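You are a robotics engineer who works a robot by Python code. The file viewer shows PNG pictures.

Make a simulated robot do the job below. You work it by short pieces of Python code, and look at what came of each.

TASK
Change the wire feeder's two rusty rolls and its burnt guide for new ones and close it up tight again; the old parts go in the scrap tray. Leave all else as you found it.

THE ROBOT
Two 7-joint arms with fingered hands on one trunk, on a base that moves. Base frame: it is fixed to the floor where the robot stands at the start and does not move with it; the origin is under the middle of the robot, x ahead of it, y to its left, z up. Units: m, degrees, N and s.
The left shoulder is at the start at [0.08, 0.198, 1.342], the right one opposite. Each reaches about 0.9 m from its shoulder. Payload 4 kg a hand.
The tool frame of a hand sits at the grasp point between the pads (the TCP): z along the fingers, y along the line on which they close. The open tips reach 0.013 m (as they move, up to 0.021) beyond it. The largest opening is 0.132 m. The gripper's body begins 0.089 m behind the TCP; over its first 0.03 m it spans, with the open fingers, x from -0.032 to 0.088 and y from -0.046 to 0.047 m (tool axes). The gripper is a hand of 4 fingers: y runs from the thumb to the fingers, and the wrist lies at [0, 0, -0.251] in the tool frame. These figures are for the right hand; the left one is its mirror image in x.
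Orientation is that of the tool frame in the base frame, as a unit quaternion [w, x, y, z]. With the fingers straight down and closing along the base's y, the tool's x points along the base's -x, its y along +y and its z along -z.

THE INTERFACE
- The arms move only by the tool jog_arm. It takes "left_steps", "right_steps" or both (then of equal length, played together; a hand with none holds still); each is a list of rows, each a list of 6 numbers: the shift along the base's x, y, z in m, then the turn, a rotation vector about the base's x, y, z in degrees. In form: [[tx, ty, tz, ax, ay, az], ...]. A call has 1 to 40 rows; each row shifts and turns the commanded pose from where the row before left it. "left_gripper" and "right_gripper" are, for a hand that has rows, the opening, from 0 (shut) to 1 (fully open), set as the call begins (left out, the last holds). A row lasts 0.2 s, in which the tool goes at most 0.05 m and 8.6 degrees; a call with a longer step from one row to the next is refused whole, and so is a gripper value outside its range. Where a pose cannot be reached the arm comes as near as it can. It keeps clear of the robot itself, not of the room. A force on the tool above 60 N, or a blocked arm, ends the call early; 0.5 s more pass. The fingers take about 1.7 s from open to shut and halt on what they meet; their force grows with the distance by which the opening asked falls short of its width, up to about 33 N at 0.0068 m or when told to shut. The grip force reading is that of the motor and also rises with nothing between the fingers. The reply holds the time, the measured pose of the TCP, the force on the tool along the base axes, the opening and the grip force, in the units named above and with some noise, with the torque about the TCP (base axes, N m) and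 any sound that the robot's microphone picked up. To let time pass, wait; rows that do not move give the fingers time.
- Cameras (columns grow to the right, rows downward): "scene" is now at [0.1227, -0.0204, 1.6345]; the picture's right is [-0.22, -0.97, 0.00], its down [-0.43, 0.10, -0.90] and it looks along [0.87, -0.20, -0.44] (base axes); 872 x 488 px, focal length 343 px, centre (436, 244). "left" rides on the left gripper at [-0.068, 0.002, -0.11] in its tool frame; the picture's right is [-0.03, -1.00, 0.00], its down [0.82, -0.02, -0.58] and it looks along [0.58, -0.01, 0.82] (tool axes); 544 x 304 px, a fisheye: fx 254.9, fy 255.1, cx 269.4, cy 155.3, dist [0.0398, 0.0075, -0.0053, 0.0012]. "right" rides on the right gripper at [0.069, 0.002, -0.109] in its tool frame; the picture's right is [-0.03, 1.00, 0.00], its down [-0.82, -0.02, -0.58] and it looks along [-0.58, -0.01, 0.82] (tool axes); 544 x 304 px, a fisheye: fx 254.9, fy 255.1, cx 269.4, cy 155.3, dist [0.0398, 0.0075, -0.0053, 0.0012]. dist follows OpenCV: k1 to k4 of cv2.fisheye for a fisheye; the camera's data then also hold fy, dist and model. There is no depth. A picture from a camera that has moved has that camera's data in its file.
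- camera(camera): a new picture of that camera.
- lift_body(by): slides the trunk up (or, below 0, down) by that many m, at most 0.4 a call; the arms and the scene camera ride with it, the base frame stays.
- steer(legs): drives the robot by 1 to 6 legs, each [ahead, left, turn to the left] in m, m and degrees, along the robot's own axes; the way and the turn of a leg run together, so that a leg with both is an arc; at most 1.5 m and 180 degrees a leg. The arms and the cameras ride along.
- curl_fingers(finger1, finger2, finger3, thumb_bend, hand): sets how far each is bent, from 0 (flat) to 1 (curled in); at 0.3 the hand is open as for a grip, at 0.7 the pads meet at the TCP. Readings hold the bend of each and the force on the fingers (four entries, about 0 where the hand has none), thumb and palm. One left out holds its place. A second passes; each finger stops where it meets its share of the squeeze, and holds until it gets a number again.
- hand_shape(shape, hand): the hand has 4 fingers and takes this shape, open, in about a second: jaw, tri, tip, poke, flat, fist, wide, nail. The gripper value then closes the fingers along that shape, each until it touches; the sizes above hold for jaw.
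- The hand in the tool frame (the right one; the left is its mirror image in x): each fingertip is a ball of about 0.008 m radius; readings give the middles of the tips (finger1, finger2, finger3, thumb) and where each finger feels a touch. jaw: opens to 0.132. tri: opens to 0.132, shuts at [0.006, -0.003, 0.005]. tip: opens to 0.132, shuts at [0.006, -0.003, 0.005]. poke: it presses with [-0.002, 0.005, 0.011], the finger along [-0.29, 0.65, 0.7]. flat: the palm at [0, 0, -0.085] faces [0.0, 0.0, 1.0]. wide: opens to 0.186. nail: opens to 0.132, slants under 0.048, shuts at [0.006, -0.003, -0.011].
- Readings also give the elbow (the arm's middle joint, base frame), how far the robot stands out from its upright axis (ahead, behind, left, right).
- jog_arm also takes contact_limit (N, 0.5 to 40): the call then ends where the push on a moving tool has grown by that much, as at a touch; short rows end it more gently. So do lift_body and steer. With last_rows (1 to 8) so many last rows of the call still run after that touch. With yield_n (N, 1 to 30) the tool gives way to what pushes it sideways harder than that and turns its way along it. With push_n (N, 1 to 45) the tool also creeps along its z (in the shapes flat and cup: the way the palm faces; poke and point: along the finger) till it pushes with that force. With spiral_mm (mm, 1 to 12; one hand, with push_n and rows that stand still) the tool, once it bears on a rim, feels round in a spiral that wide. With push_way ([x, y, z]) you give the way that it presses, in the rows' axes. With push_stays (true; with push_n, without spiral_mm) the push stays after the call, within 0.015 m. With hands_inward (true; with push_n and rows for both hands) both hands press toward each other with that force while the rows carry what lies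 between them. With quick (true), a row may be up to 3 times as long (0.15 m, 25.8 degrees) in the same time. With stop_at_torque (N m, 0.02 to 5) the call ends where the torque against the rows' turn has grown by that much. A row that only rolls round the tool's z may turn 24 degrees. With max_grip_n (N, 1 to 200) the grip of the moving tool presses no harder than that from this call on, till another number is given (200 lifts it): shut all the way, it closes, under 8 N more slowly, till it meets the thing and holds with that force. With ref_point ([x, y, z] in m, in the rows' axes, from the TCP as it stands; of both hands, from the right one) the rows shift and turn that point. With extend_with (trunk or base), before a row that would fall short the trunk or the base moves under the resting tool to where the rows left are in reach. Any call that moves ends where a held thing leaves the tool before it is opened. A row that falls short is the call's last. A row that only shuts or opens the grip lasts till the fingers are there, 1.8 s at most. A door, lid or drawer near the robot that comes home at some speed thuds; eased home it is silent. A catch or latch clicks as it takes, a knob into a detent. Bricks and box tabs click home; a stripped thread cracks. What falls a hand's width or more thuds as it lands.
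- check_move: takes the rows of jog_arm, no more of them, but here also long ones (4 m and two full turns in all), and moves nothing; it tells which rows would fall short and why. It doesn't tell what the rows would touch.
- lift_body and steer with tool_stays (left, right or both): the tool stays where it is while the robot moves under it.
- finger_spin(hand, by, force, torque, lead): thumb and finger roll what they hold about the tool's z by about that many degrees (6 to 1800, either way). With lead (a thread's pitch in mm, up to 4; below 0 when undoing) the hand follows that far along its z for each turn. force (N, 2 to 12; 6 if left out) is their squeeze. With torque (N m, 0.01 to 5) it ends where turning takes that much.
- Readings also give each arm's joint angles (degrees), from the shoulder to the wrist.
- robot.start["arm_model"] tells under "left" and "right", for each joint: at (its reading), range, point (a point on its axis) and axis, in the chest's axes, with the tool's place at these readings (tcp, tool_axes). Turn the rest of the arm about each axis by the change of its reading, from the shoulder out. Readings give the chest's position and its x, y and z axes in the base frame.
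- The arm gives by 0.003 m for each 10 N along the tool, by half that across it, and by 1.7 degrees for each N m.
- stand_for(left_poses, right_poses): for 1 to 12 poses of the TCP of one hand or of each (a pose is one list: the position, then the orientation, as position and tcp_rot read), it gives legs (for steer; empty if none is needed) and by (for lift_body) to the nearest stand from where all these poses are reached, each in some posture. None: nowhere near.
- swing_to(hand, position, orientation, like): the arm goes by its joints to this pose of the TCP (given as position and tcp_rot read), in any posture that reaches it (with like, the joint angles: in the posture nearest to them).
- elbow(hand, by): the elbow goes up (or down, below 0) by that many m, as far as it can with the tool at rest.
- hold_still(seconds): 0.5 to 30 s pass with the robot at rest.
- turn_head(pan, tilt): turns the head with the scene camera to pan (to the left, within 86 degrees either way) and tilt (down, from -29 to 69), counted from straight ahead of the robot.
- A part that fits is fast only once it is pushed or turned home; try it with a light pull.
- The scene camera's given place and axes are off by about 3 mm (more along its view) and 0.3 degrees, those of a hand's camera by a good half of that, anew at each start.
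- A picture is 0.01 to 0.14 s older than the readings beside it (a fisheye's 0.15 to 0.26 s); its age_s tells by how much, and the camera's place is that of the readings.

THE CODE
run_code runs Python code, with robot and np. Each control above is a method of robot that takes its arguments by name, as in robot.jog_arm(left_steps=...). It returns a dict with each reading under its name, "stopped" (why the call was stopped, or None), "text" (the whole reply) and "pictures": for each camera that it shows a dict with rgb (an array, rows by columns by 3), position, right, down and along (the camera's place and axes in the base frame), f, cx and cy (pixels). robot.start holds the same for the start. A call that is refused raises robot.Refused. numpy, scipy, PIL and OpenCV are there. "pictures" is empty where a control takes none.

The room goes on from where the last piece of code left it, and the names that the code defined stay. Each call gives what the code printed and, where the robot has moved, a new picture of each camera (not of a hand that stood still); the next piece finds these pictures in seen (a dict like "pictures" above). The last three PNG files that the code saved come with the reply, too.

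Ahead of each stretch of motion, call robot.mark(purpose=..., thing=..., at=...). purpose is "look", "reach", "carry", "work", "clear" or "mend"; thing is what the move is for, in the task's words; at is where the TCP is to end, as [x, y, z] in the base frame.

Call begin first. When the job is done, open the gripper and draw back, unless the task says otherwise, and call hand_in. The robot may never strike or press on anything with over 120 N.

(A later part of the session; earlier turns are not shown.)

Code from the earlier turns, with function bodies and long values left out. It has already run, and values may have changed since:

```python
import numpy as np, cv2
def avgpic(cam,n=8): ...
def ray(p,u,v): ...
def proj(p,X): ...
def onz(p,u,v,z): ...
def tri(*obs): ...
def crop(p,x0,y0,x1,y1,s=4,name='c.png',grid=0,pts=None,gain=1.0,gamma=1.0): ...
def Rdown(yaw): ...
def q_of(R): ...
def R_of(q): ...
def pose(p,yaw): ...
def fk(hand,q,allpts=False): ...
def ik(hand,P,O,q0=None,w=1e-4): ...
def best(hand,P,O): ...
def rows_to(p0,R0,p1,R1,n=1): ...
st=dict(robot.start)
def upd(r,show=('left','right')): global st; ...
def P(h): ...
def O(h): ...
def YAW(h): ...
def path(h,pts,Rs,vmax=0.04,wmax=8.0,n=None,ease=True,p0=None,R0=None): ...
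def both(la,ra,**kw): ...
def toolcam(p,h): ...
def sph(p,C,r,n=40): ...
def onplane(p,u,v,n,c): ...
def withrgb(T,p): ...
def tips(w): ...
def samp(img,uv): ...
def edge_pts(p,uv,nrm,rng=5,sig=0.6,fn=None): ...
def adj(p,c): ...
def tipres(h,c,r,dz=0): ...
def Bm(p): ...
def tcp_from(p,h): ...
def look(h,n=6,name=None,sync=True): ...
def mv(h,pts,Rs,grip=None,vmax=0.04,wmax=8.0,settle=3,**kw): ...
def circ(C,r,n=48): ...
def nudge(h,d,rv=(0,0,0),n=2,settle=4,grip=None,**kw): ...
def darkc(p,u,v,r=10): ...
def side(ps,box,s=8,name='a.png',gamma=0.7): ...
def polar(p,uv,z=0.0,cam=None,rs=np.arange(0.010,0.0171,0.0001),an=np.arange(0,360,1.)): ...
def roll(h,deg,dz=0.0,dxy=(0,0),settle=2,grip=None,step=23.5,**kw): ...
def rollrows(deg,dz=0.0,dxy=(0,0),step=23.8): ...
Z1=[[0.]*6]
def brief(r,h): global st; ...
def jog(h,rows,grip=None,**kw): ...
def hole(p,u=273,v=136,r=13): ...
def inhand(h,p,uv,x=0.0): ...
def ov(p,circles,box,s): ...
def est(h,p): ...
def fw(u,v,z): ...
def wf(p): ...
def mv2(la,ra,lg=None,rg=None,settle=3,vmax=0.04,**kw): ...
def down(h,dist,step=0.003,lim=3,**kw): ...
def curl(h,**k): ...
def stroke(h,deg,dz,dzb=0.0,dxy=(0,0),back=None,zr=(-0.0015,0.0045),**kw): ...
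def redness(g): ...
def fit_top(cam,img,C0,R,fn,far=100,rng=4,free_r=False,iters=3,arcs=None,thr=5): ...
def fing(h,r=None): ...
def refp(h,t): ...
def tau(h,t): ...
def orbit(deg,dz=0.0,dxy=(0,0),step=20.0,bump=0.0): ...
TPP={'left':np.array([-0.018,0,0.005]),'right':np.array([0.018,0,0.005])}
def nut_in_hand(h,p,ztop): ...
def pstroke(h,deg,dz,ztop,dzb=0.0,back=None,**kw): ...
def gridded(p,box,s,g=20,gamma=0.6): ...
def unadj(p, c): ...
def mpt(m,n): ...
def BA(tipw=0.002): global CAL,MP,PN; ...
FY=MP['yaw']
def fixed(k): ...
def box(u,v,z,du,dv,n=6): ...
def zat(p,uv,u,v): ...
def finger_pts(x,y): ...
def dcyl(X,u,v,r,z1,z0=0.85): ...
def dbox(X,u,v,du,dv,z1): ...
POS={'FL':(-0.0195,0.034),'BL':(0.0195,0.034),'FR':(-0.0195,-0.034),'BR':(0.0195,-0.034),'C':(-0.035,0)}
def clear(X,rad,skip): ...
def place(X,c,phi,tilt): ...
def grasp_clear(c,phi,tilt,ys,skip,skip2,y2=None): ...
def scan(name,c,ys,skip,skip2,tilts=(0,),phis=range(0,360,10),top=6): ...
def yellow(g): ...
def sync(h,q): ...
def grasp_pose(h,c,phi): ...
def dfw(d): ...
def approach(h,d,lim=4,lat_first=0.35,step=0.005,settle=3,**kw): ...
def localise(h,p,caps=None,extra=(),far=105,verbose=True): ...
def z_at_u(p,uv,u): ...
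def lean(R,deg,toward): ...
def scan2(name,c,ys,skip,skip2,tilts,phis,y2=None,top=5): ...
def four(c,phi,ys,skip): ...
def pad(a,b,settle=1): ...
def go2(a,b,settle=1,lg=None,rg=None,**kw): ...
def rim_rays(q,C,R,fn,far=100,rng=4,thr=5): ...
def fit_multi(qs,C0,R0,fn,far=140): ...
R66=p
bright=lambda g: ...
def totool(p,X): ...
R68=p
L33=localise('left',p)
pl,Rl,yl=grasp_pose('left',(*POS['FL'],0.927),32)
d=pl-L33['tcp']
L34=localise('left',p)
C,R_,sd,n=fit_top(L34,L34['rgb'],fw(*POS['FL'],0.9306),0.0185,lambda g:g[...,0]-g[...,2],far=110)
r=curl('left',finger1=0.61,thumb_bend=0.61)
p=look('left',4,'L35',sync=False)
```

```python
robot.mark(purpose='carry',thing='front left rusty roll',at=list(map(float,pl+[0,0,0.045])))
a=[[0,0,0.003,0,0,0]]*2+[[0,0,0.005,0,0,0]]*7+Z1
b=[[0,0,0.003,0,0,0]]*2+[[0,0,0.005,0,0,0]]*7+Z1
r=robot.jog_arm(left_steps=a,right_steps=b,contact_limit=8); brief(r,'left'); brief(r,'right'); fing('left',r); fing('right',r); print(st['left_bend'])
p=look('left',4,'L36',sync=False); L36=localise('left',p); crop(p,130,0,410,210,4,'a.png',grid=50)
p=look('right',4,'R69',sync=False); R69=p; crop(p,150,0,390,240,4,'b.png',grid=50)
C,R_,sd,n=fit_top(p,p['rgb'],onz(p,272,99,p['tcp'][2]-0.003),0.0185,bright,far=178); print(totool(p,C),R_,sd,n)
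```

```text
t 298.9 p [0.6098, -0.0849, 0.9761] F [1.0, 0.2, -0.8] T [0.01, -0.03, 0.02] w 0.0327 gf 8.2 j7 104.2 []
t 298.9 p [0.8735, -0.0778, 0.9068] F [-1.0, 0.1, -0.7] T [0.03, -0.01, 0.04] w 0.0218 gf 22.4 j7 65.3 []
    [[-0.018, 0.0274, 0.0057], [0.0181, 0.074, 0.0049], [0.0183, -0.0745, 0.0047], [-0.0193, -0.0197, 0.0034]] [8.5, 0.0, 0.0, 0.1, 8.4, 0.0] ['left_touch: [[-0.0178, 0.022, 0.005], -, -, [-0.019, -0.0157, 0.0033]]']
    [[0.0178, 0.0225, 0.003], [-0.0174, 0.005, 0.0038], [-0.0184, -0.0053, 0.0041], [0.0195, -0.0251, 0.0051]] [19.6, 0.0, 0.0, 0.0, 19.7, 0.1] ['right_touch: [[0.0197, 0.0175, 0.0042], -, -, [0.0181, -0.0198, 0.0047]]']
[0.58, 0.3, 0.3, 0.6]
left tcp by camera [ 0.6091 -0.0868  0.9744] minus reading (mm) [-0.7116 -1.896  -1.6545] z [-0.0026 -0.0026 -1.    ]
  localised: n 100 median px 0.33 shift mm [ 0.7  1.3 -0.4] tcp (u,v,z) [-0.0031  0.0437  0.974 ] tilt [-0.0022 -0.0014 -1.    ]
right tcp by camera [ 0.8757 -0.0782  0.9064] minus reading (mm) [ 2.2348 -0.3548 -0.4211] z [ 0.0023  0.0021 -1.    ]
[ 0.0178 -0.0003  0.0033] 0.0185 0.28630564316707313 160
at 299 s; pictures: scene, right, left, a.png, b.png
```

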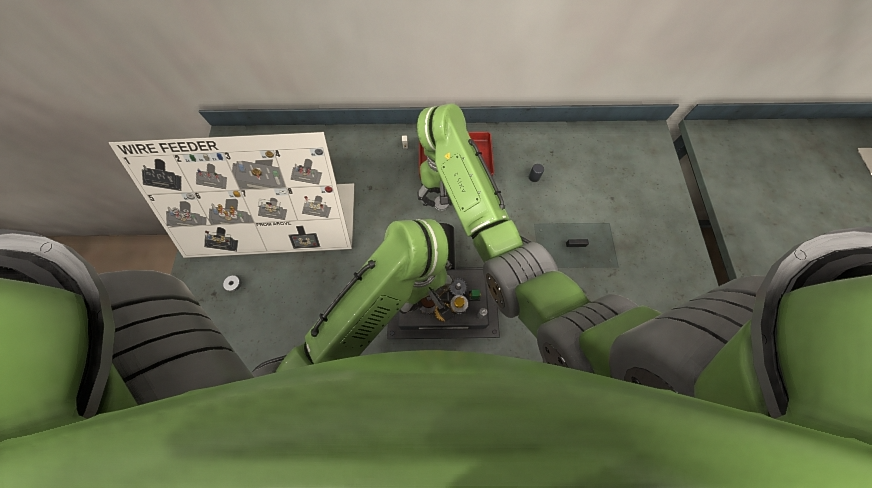

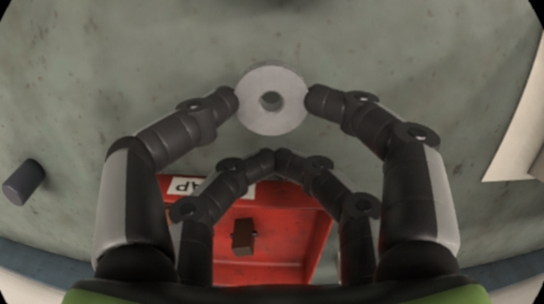

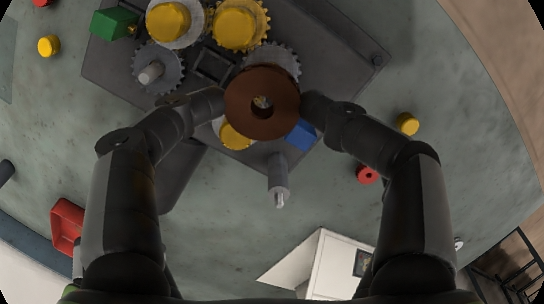

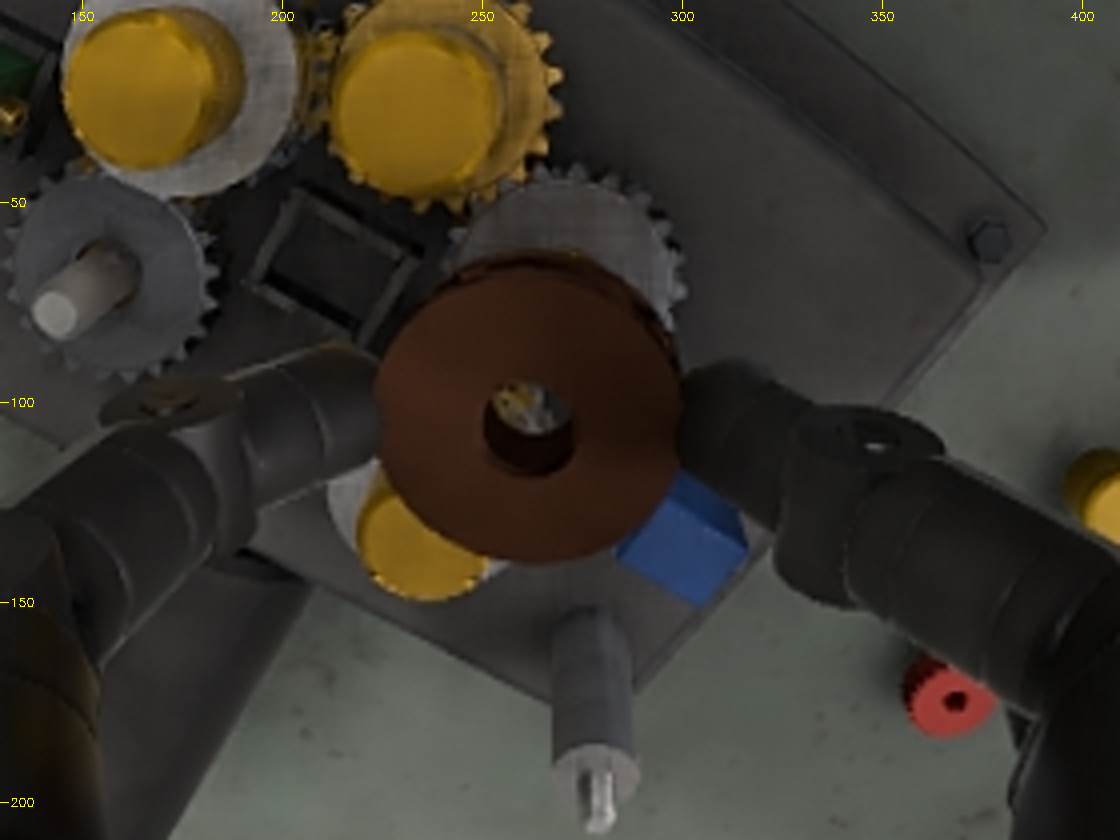

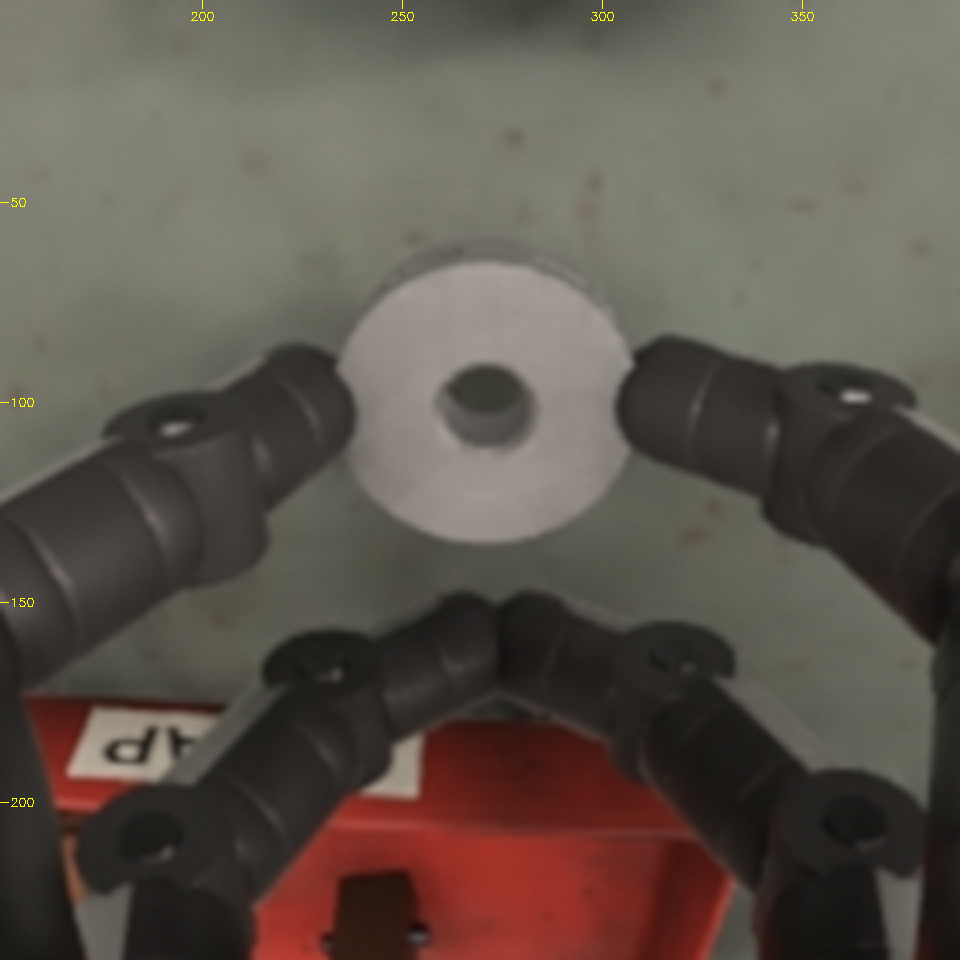

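```python
crop(R66,150,170,350,300,5,'a.png',grid=20,gamma=0.7)
s=look('scene',3); crop(s,380,110,520,200,7,'b.png',grid=20)
pb,Rb,yb=grasp_pose('right',(*POS['BR'],0.9285),5)
for ln in (4,8,14):
  for phi in (0,-30,-45):
    Rt=lean(Rdown(FY+180+phi),ln,-15); pt=fw(0.372,0.012,0.866)-Rt.apply(TPP['left'])
    a=path('left',[fw(0.02,0.07,0.997),fw(0.17,0.10,0.985),pt+[0,0,0.05],pt],[O('left'),lean(Rdown(205+phi/2),ln/2,-15),Rt,Rt],vmax=0.035)
    b=path('right',[fw(0.245,-0.06,0.955),fw(0.15,-0.11,0.98),pb+[0,0,0.04]],[Rb,Rb,Rb],vmax=0.03)
    a_,b_=pad(a,b,2); print(ln,phi,len(a),len(b),robot.check_move(left_steps=a_,right_steps=b_)['text'][:130].replace('\n',' '))
```

```text
4 0 16 13 every row is in reach left fingertips at the last pose, as now bent (base frame): [[0.988, -0.074, 0.865], [1.032, -0.113, 0.869],
4 -30 16 13 left hand would fall short: row 16 (row 16: the arm is stretched; short by 0.004 m and 0.0 degrees; the last pose is in reach with
4 -45 17 13 every row is in reach left fingertips at the last pose, as now bent (base frame): [[0.968, -0.069, 0.864], [0.971, -0.128, 0.865],
8 0 16 13 every row is in reach left fingertips at the last pose, as now bent (base frame): [[0.988, -0.074, 0.866], [1.032, -0.113, 0.873],
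8 -30 16 13 every row is in reach left fingertips at the last pose, as now bent (base frame): [[0.974, -0.073, 0.864], [0.993, -0.129, 0.868],
8 -45 17 13 every row is in reach left fingertips at the last pose, as now bent (base frame): [[0.968, -0.07, 0.863], [0.971, -0.129, 0.865], 
14 0 16 13 every row is in reach left fingertips at the last pose, as now bent (base frame): [[0.988, -0.074, 0.867], [1.03, -0.113, 0.879], 
14 -30 16 13 every row is in reach left fingertips at the last pose, as now bent (base frame): [[0.974, -0.073, 0.863], [0.992, -0.129, 0.87], 
14 -45 17 13 every row is in reach left fingertips at the last pose, as now bent (base frame): [[0.968, -0.07, 0.861], [0.971, -0.129, 0.864],
at 299 s; pictures: scene, a.png, b.png
```

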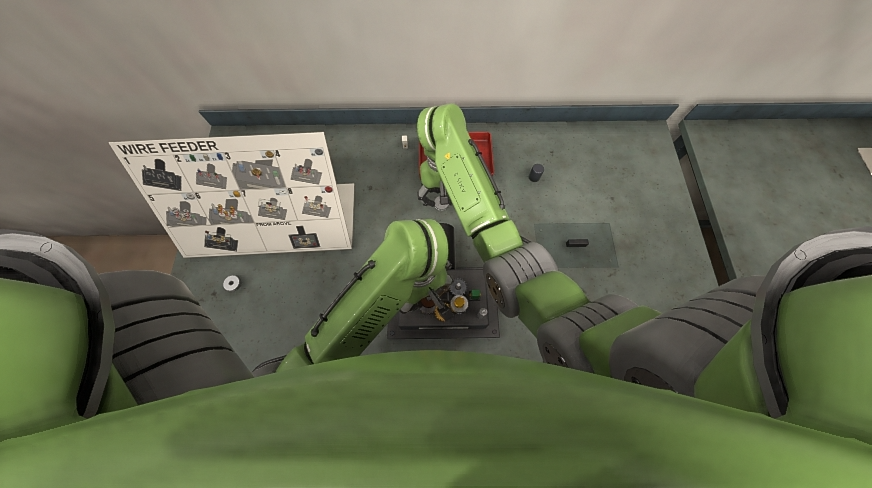

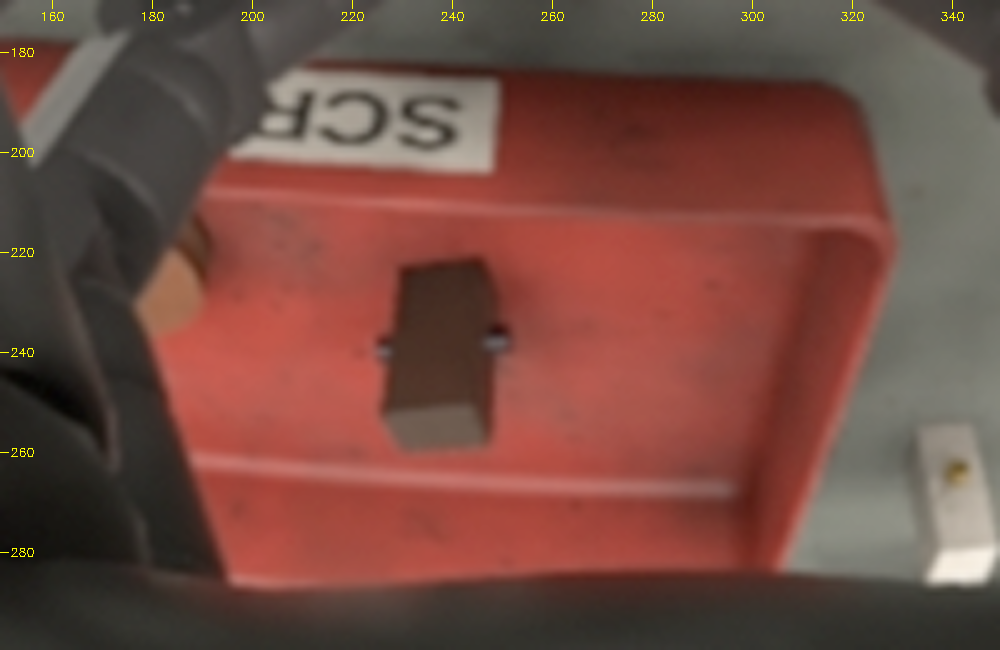

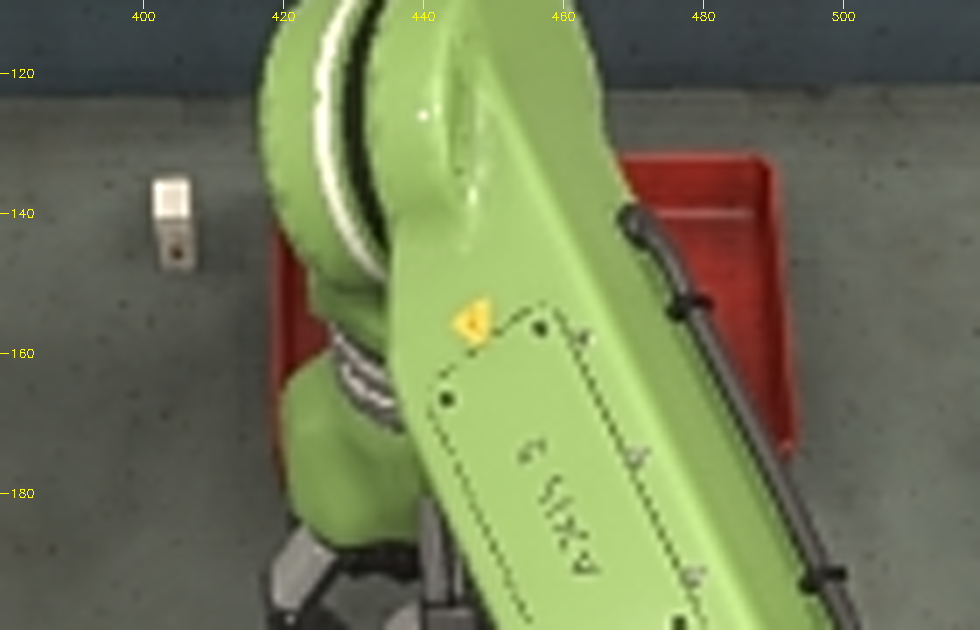

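```python
for uv,z in [((229.5,223),0.853),((246,221),0.853),((226.5,251.5),0.888),((246,250),0.888),((230,259.5),0.888),((247.5,258.5),0.888)]: print(uv,wf(onz(R66,*uv,z)))
print('tray rim',[wf(onz(R66,*uv,0.88)) for uv in [(200,208),(310,213),(327,220),(305,283)]])
print('white',[wf(onz(R66,*uv,z)) for uv,z in [((333,254.5),0.85),((344.5,254),0.85),((337,279.5),0.885),((348,279),0.885),((334.5,286),0.885),((346,286),0.885)]])
print('white scene',[wf(onz(s,*uv,z)) for uv,z in [((402.3,148),0.85),((407.3,148),0.85),((401.5,141),0.885),((406.7,141),0.885),((401.4,135),0.885),((406.5,135),0.885)]])
```

```text
(229.5, 223) [ 0.3881 -0.0285  0.853 ]
(246, 221) [ 0.3835 -0.0121  0.853 ]
(226.5, 251.5) [ 0.3857 -0.0273  0.888 ]
(246, 250) [ 0.3814 -0.0099  0.888 ]
(230, 259.5) [ 0.3993 -0.025   0.888 ]
(247.5, 258.5) [ 0.3957 -0.0087  0.888 ]
tray rim [array([ 0.3383, -0.0464,  0.88  ]), array([0.3385, 0.0402, 0.88  ]), array([0.3469, 0.0559, 0.88  ]), array([0.4613, 0.0557, 0.88  ])]
white [array([0.4471, 0.0903, 0.85  ]), array([0.4468, 0.1048, 0.85  ]), array([0.4447, 0.0887, 0.885 ]), array([0.445 , 0.1017, 0.885 ]), array([0.4615, 0.0901, 0.885 ]), array([0.4633, 0.1047, 0.885 ])]
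white scene [array([0.4434, 0.1058, 0.85  ]), array([0.4432, 0.0915, 0.85  ]), array([0.4406, 0.1047, 0.885 ]), array([0.4404, 0.0904, 0.885 ]), array([0.4608, 0.1055, 0.885 ]), array([0.4606, 0.0913, 0.885 ])]
at 299 s; pictures: none, as the robot has not moved
```

```python
def hand_pts(h,p,R,y1,y2):
    """finger capsules in the feeder frame; y1=(finger,thumb side) of the camera pair, y2 of the other"""
    xs=TPP[h][0]; Xs=[];rs=[]
    for x,ys in ((xs,y1),(-xs,y2)):
        for y in ys:
            X,rad=finger_pts(x,y); Xs.append(X); rs.append(np.maximum(rad,0.009))
    X=np.array([wf(a) for a in p+R.apply(np.vstack(Xs))]); return X,np.concatenate(rs)
TR={'near':(dbox,(0.3365,-0.042,0.002,0.1,0.88)),'far':(dbox,(0.4735,-0.042,0.002,0.1,0.88)),'left':(dbox,(0.405,0.056,0.07,0.002,0.88)),'right':(dbox,(0.405,-0.141,0.07,0.002,0.88)),
    'burnt':(dbox,(0.391,-0.018,0.009,0.011,0.888)),'tube':(dbox,(0.391,-0.018,0.004,0.015,0.872)),'roll1':(dcyl,(0.382,-0.083,0.02,0.866)),'white':(dbox,(0.452,0.097,0.014,0.008,0.885))}
def clr(X,rad,O_):
    return min(((f(X,*a)-rad).min(),k) for k,(f,a) in O_.items())
res=[]
for u in np.arange(0.362,0.44,0.006):
  for v in np.arange(-0.06,0.04,0.005):
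    if min(f(np.array([[u,v,0.858]]),*a)[0] for f,a in TR.values())<0.023: continue
    for phi in range(-90,50,10):
        R=lean(Rdown(FY+180+phi),12,-15); p=fw(u,v,0.866)-R.apply([-0.018,0.003,0.005])
        c=min(clr(*hand_pts('left',p,R,(0.031,-0.026),(0.008,-0.008)),TR),clr(*hand_pts('left',p,R,(0.027,-0.02),(0.008,-0.008)),TR))
        res.append((round(c[0]*1000,1),c[1],round(u,3),round(v,3),phi))
res.sort(reverse=True); print(res[:25]); print([r for r in res if r[2]<0.40][:10])
```

```text
[(5.2, 'far', 0.422, -0.04, 0), (5.2, 'far', 0.422, -0.045, 0), (5.2, 'far', 0.422, -0.05, 0), (5.2, 'far', 0.422, -0.055, 0), (5.2, 'far', 0.422, -0.06, 0), (4.5, 'burnt', 0.422, -0.04, 10), (3.9, 'far', 0.422, -0.04, -10), (3.9, 'far', 0.422, -0.045, -10), (3.9, 'far', 0.422, -0.05, -10), (3.9, 'far', 0.422, -0.055, -10), (3.9, 'far', 0.422, -0.06, -10), (3.8, 'roll1', 0.422, -0.045, -80), (3.4, 'roll1', 0.422, -0.04, -70), (2.6, 'tube', 0.422, -0.04, -80), (2.5, 'far', 0.422, -0.04, -20), (2.1, 'burnt', 0.416, -0.05, 0), (2.0, 'left', 0.422, -0.0, 20), (2.0, 'far', 0.428, -0.035, -70), (2.0, 'far', 0.428, -0.04, -70), (2.0, 'burnt', 0.416, -0.055, 0), (1.9, 'left', 0.422, -0.0, 30), (1.8, 'burnt', 0.422, -0.045, 10), (1.5, 'far', 0.428, -0.03, -60), (1.5, 'far', 0.428, -0.035, -60), (1.4, 'left', 0.422, -0.0, -10)]
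[(-3.9, 'near', 0.362, 0.005, 20), (-5.3, 'left', 0.398, 0.02, -40), (-6.8, 'left', 0.362, 0.01, 20), (-7.9, 'burnt', 0.386, 0.03, -90), (-8.4, 'left', 0.398, 0.025, -40), (-8.4, 'left', 0.392, 0.025, -40), (-8.7, 'burnt', 0.398, 0.025, -50), (-8.7, 'burnt', 0.398, 0.02, -50), (-8.8, 'left', 0.362, 0.01, 10), (-8.9, 'tube', 0.392, 0.03, -90)]
at 299 s; pictures: none, as the robot has not moved
```

```python
for zc in (0.874,0.882):
  res=[]
  for u in np.arange(0.362,0.435,0.004):
   for v in np.arange(-0.07,0.04,0.005):
    if min(f(np.array([[u,v,0.858]]),*a)[0] for f,a in TR.values())<0.0215: continue
    for phi in range(-90,50,10):
        R=lean(Rdown(FY+180+phi),16,-15); p=fw(u,v,zc)-R.apply([-0.018,0.003,0.005])
        c=min(clr(*hand_pts('left',p,R,(0.031,-0.026),(0.008,-0.008)),TR),clr(*hand_pts('left',p,R,(0.027,-0.02),(0.008,-0.008)),TR))
        res.append((round(c[0]*1000,1),c[1],round(u,3),round(v,3),phi))
  res.sort(reverse=True); print(zc,res[:8]); print([r for r in res if r[3]>-0.01][:8])
for (u,v,zc,phi,ln) in [(0.422,-0.045,0.866,0,16),(0.422,-0.045,0.866,0,22),(0.422,0.0,0.874,10,16),(0.422,0.0,0.874,10,12)]:
    Rt=lean(Rdown(FY+180+phi),ln,-15); pt=fw(u,v,zc)-Rt.apply([-0.018,0.003,0.005])
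    a=path('left',[fw(0.02,0.07,0.997),fw(0.17,0.10,0.985),pt+[0,0,0.06],pt],[O('left'),lean(Rdown(205+phi/2),ln/2,-15),Rt,Rt],vmax=0.035)
    a_,b_=pad(a,b,2); print(u,v,ln,phi,len(a),len(b),robot.check_move(left_steps=a_,right_steps=b_)['text'][:230].replace('\n',' '))
```

```text
0.874 [(8.0, 'far', 0.422, -0.005, 30), (8.0, 'far', 0.422, -0.01, 30), (7.8, 'roll1', 0.426, -0.035, -60), (7.8, 'far', 0.422, -0.03, -40), (7.5, 'tube', 0.422, -0.01, 40), (7.2, 'burnt', 0.422, -0.015, 30), (6.8, 'roll1', 0.426, -0.04, -70), (6.8, 'roll1', 0.426, -0.05, -90)]
[(8.0, 'far', 0.422, -0.005, 30), (6.8, 'left', 0.422, -0.005, 40), (6.4, 'far', 0.422, -0.005, 20), (6.2, 'left', 0.422, 0.0, 30), (6.2, 'far', 0.426, -0.005, 40), (6.0, 'far', 0.422, -0.005, 0), (5.9, 'far', 0.422, -0.005, 10), (5.3, 'far', 0.43, 0.025, -70)]
0.882 [(12.0, 'far', 0.418, -0.045, -10), (11.7, 'tube', 0.422, -0.005, 40), (11.4, 'far', 0.422, -0.03, -40), (11.3, 'roll1', 0.418, -0.05, -10), (11.2, 'roll1', 0.418, -0.06, -10), (11.0, 'roll1', 0.418, -0.055, -10), (10.6, 'far', 0.422, -0.005, 30), (10.6, 'far', 0.422, -0.01, 30)]
[(11.7, 'tube', 0.422, -0.005, 40), (10.6, 'far', 0.422, -0.005, 30), (9.7, 'far', 0.422, -0.005, 20), (9.6, 'left', 0.422, 0.0, 30), (9.5, 'far', 0.422, -0.005, 10), (9.3, 'left', 0.422, 0.0, 40), (9.2, 'far', 0.422, -0.005, 0), (9.0, 'far', 0.426, 0.0, 40)]
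0.422 -0.045 16 0 19 13 left hand would fall short: row 18, 19 (row 18: the arm is stretched; short by 0.021 m and 0.0 degrees; the last pose is in reach with the trunk moved by -0.2 m; with extend_with the robot looks for a place from which the rows are
0.422 -0.045 22 0 18 13 every row is in reach left fingertips at the last pose, as now bent (base frame): [[1.047, -0.117, 0.867], [1.087, -0.156, 0.886], [1.062, -0.011, 0.871], [1.037, -0.071, 0.865]] right fingertips at the last pose, as now bent (bas
0.422 0.0 16 10 18 13 every row is in reach left fingertips at the last pose, as now bent (base frame): [[1.043, -0.072, 0.876], [1.091, -0.103, 0.891], [1.04, 0.035, 0.874], [1.025, -0.028, 0.873]] right fingertips at the last pose, as now bent (base 
0.422 0.0 12 10 18 13 left hand would fall short: row 17, 18 (row 17: the arm is stretched; short by 0.008 m and 0.0 degrees; the last pose is in reach with the trunk moved by -0.2 m; with extend_with the robot looks for a place from which the rows are
at 299 s; pictures: scene
```

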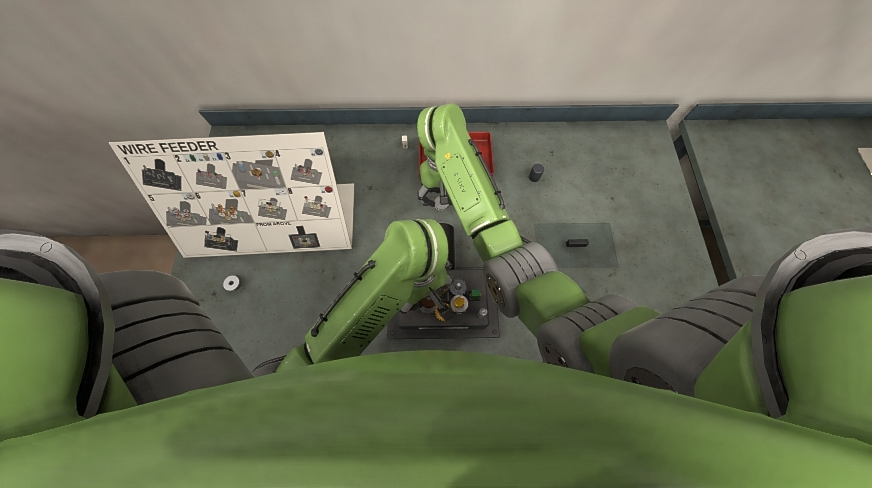

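```python
Rt=lean(Rdown(FY+180+25),18,-15); pt=fw(0.423,-0.004,0.871)-Rt.apply([-0.018,0.003,0.005])
a=path('left',[fw(0.02,0.07,0.997),fw(0.17,0.10,0.988),pt+[-0.004,0,0.05]],[O('left'),lean(Rdown(219),8,-15),Rt],vmax=0.033)
b=path('right',[fw(0.245,-0.06,0.955),fw(0.15,-0.11,0.98),pb+[0,0,0.038]],[Rb,Rb,Rb],vmax=0.025)
print(len(a),len(b))
af=path('left',[fw(0.02,0.07,0.997),fw(0.17,0.10,0.988),pt+[-0.004,0,0.05],pt],[O('left'),lean(Rdown(219),8,-15),Rt,Rt],vmax=0.033)
a_,b_=pad(af,b,1); print(robot.check_move(left_steps=a_,right_steps=b_)['text'][:100])
robot.mark(purpose='carry',thing='front left rusty roll',at=list(map(float,pt)))
r=go2(a,b,settle=2); fing('left',r); fing('right',r)
p=look('left',4,'L37',sync=False); L37=p; crop(p,100,0,440,240,3,'a.png',grid=50,gamma=0.7)
p=look('right',4,'R70',sync=False); R70=localise('right',p); crop(p,150,0,390,240,4,'b.png',grid=50)
```

```text
17 16
every row is in reach
left fingertips at the last pose, as now bent (base frame): [[1.049, -0.073, 0
t 303.7 p [1.0411, -0.0407, 0.9283] F [0.06, -0.19, -0.96] T [0.0, 0.0, 0.0] w 0.0327 gf 8.3 j7 110.8 []
t 303.7 p [0.667, -0.1511, 0.9705] F [-0.16, 0.09, -0.77] T [0.02, -0.01, 0.02] w 0.0219 gf 21.8 j7 58.2 []
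    [[-0.018, 0.0274, 0.0057], [0.0181, 0.074, 0.0049], [0.0183, -0.0745, 0.0047], [-0.0193, -0.0197, 0.0034]] [8.3, 0.0, 0.0, 0.0, 8.5, 0.0] ['left_touch: [[-0.0184, 0.0231, 0.0052], -, -, [-0.0196, -0.015, 0.0033]]']
    [[0.0183, 0.0226, 0.0041], [-0.0174, 0.005, 0.0038], [-0.0187, -0.0042, 0.0043], [0.0195, -0.0251, 0.0051]] [19.7, 0.0, 0.1, 0.0, 19.6, 0.0] ['right_touch: [[0.019, 0.0184, 0.004], -, -, [0.0179, -0.0183, 0.0057]]']
left tcp by camera [ 1.0426 -0.0392  0.9282] minus reading (mm) [ 1.5353  1.5476 -0.0778] z [ 0.3024 -0.0209 -0.9529]
right tcp by camera [ 0.6672 -0.1515  0.9704] minus reading (mm) [ 0.1512 -0.4301 -0.1021] z [-0.0038  0.0035 -1.    ]
  localised: n 86 median px 0.56 shift mm [ 0.1 -0.4 -1.1] tcp (u,v,z) [ 0.0408 -0.0324  0.9693] tilt [-0.0039  0.0025 -1.    ]
at 304 s; pictures: scene, right, left, a.png, b.png
```

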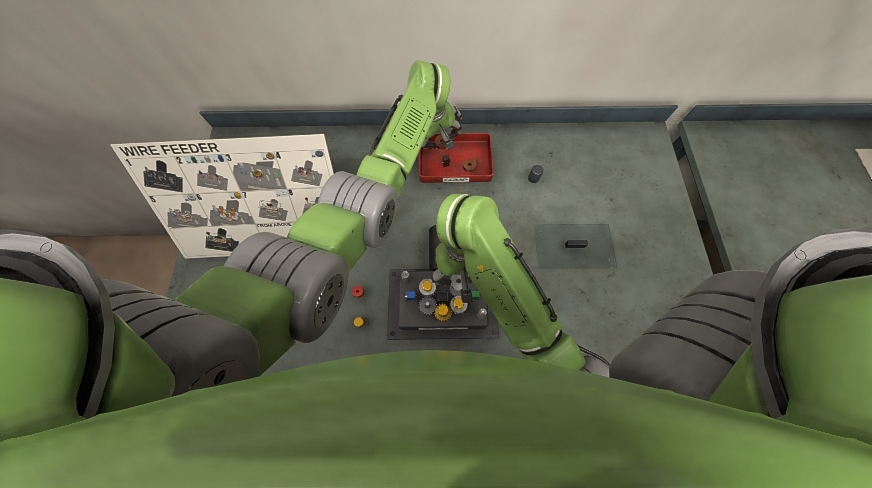

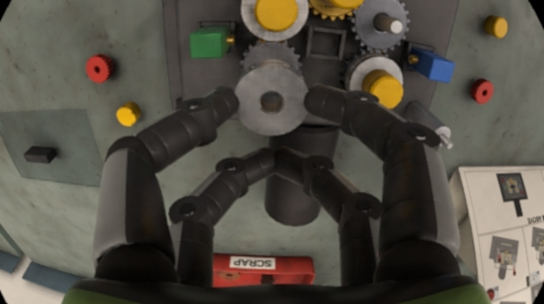

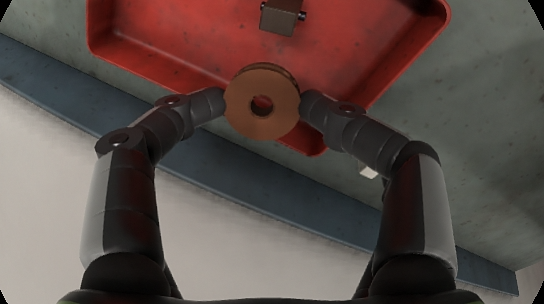

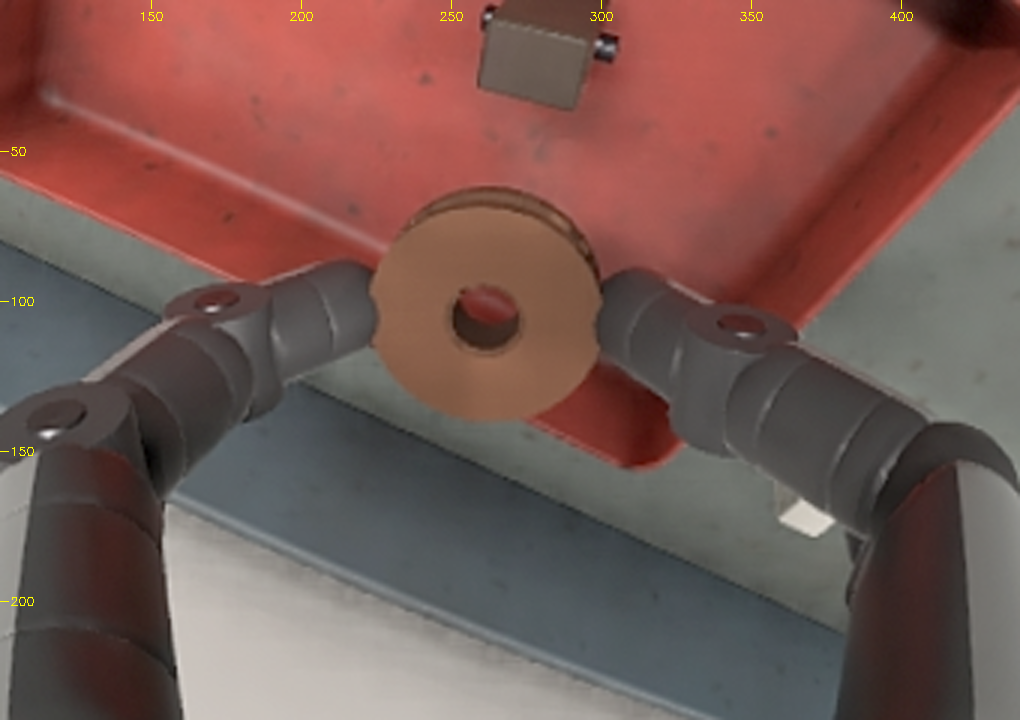

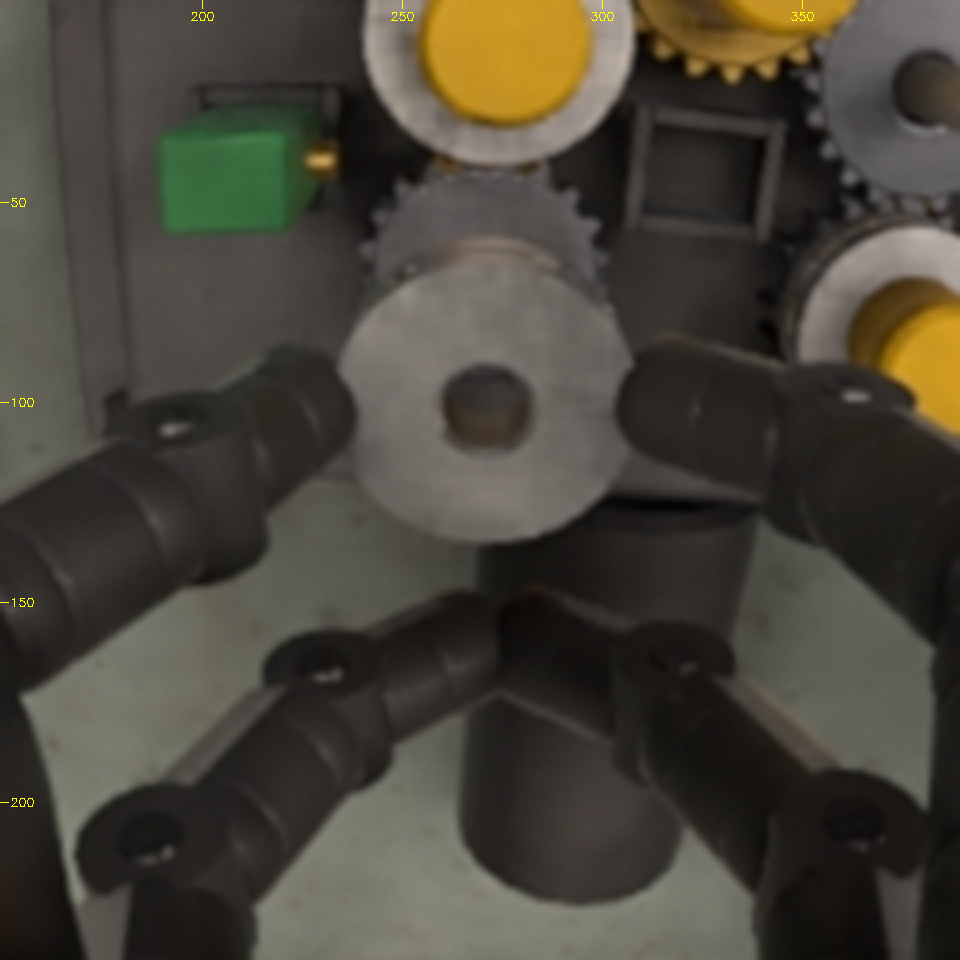

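```python
r=curl('left',finger2=0.68,finger3=0.68)
side([R68,R69,R70],(225,50,320,145),5,'a.png')
p=look('right',6,'R71',sync=False); R71=localise('right',p)
```

```text
t 305.7 p [1.0411, -0.0404, 0.9283] F [0.23, 0.16, -0.92] T [0.03, -0.01, 0.01] w 0.0333 gf 4.2 j7 110.8 []
    [[-0.0188, 0.0292, 0.0058], [0.018, 0.0316, 0.011], [0.0183, -0.0318, 0.0107], [-0.0197, -0.0202, 0.0035]] [0.57, 0.54, 0.54, 0.6] [4.4, 0.1, 0.1, 0.1, 4.6, 0.1] ['left_touch: [[-0.0182, 0.0229, 0.0055], -, -, [-0.0206, -0.0138, 0.0043]]']
right tcp by camera [ 0.6674 -0.1515  0.9717] minus reading (mm) [ 2.7029  0.0777 -1.4221] z [-0.0051  0.0017 -1.    ]
  localised: n 81 median px 0.35 shift mm [ 0.1  0.2 -0.4] tcp (u,v,z) [ 0.0411 -0.0318  0.9712] tilt [-0.0052  0.0014 -1.    ]
at 306 s; pictures: scene, a.png
```

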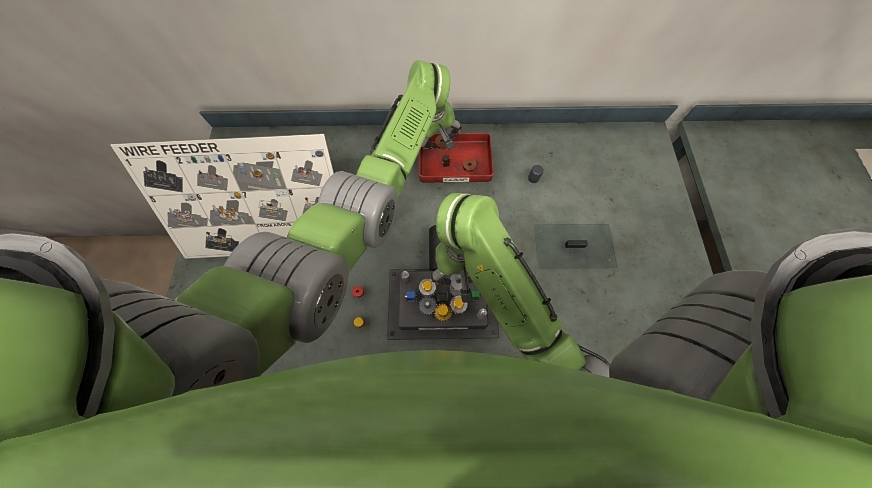

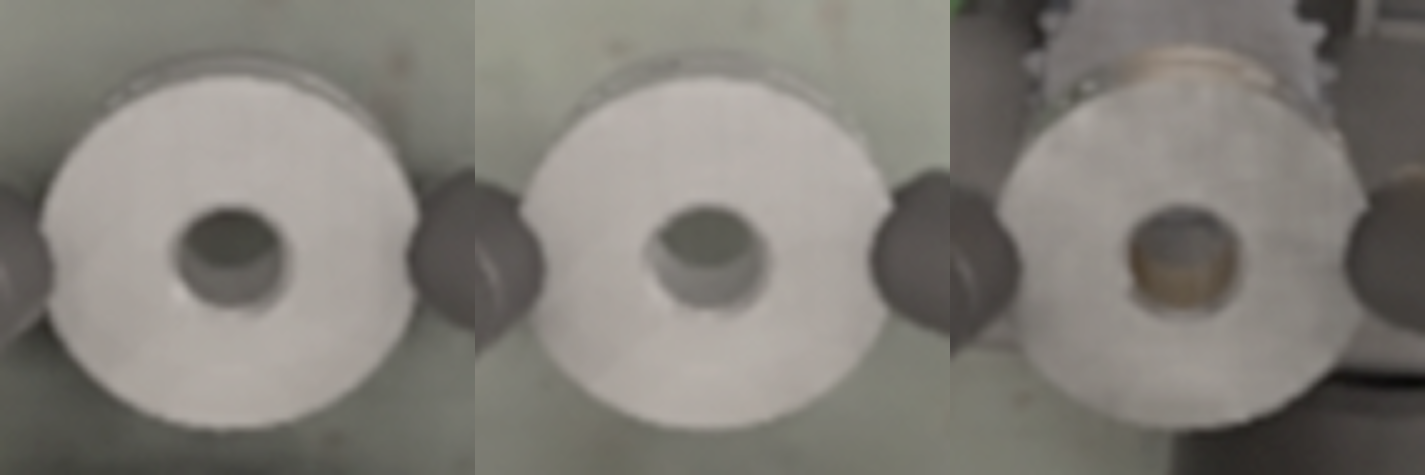

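```python
HB=np.array([0.0183,-0.0003,0.0153])
def corr(q,Rt):
    return np.degrees((Rt*q['R'].inv()).as_rotvec())
tg=fw(*POS['BR'],0.947)-Rb.apply(HB); d=tg-R71['tcp']; w=corr(R71,Rb); print(d,w)
robot.mark(purpose='carry',thing='new roll',at=list(map(float,pb+[0,0,0.001])))
rows=[list(map(float,np.r_[d*0.5,w*0.5]))]*2+Z1*2
r=jog('right',rows); fing('left',r)
p=look('right',5,'R72',sync=False); R72=localise('right',p); crop(p,150,0,390,240,4,'b.png',grid=50)
print('hole bottom',wf(R72['tcp']+R72['R'].apply(HB)))
```

```text
[-0.0033 -0.001  -0.0089] [-0.0803 -0.2982  0.0202]
t 307.6 p [0.6636, -0.1541, 0.9605] F [0.39, -0.11, -0.74] T [0.02, -0.02, -0.02] w 0.0219 gf 21.6 j7 60.6 []
    [[-0.0188, 0.0292, 0.0058], [0.018, 0.0316, 0.011], [0.0183, -0.0318, 0.0107], [-0.0197, -0.0202, 0.0035]] [4.3, 0.1, 0.1, 0.0, 4.6, 0.1] ['left_touch: [[-0.018, 0.023, 0.0044], -, -, [-0.0204, -0.0146, 0.0034]]']
right tcp by camera [ 0.6643 -0.1523  0.9617] minus reading (mm) [0.7476 1.758  1.2334] z [-0.0048  0.0036 -1.    ]
  localised: n 89 median px 0.50 shift mm [ 0.1 -0.6 -0.7] tcp (u,v,z) [ 0.0378 -0.0328  0.9611] tilt [-0.0049  0.0026 -1.    ]
hole bottom [ 0.0195 -0.0346  0.9459]
at 308 s; pictures: scene, right, b.png
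```

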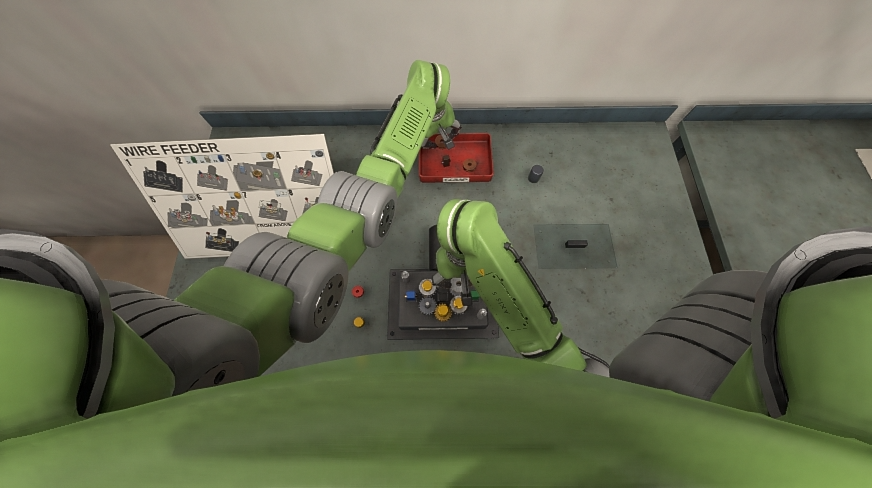

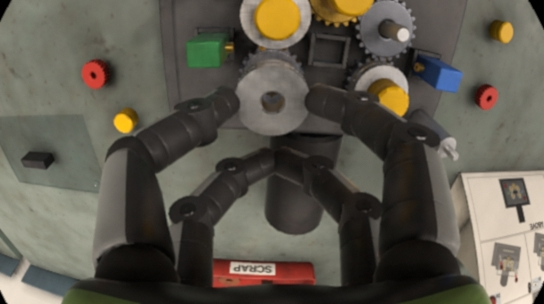

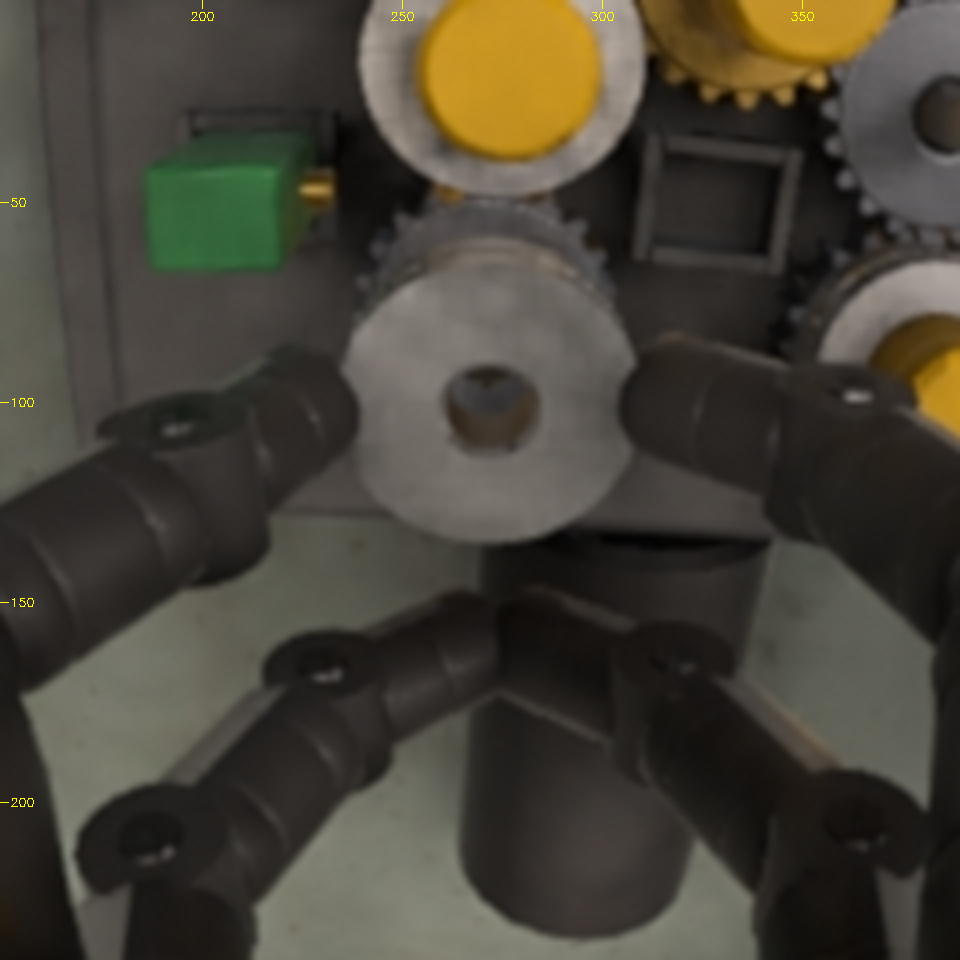

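```python
r=jog('right',[[0,0,-0.002,0,0,0]]*4+[[0,0,-0.003,0,0,0]]*8,contact_limit=3.5); fing('right',r)
p=look('right',5,'R73',sync=False); R73=localise('right',p); crop(p,150,0,390,240,4,'b.png',grid=50)
print('hole bottom',wf(R73['tcp']+R73['R'].apply(HB)))
```

```text
t 310.5 p [0.6634, -0.1532, 0.9332] F [1.7, 2.2, -0.4] T [0.03, -0.04, 0.0] w 0.0222 gf 22.3 j7 66.4 ["stopped in row 12 (right hand): the force on the tool changed by as much as was asked; the commanded pose now lies on the row's line, as far along as the tool got"]
    [[0.0186, 0.0237, 0.0053], [-0.0174, 0.005, 0.0038], [-0.0187, -0.0042, 0.0043], [0.0188, -0.0233, 0.0037]] [21.1, 0.0, 0.1, 0.1, 20.1, 0.0] ['right_touch: [[0.0189, 0.0177, 0.0044], -, -, [0.0177, -0.0183, 0.0043]]']
right tcp by camera [ 0.6639 -0.1529  0.9344] minus reading (mm) [0.5115 0.3116 1.2042] z [-0.0053  0.0037 -1.    ]
  localised: n 83 median px 0.34 shift mm [-0.1 -0.7 -0.1] tcp (u,v,z) [ 0.0371 -0.0334  0.9343] tilt [-0.0054  0.0029 -1.    ]
hole bottom [ 0.0188 -0.0352  0.9191]
at 311 s; pictures: scene, right, b.png
```

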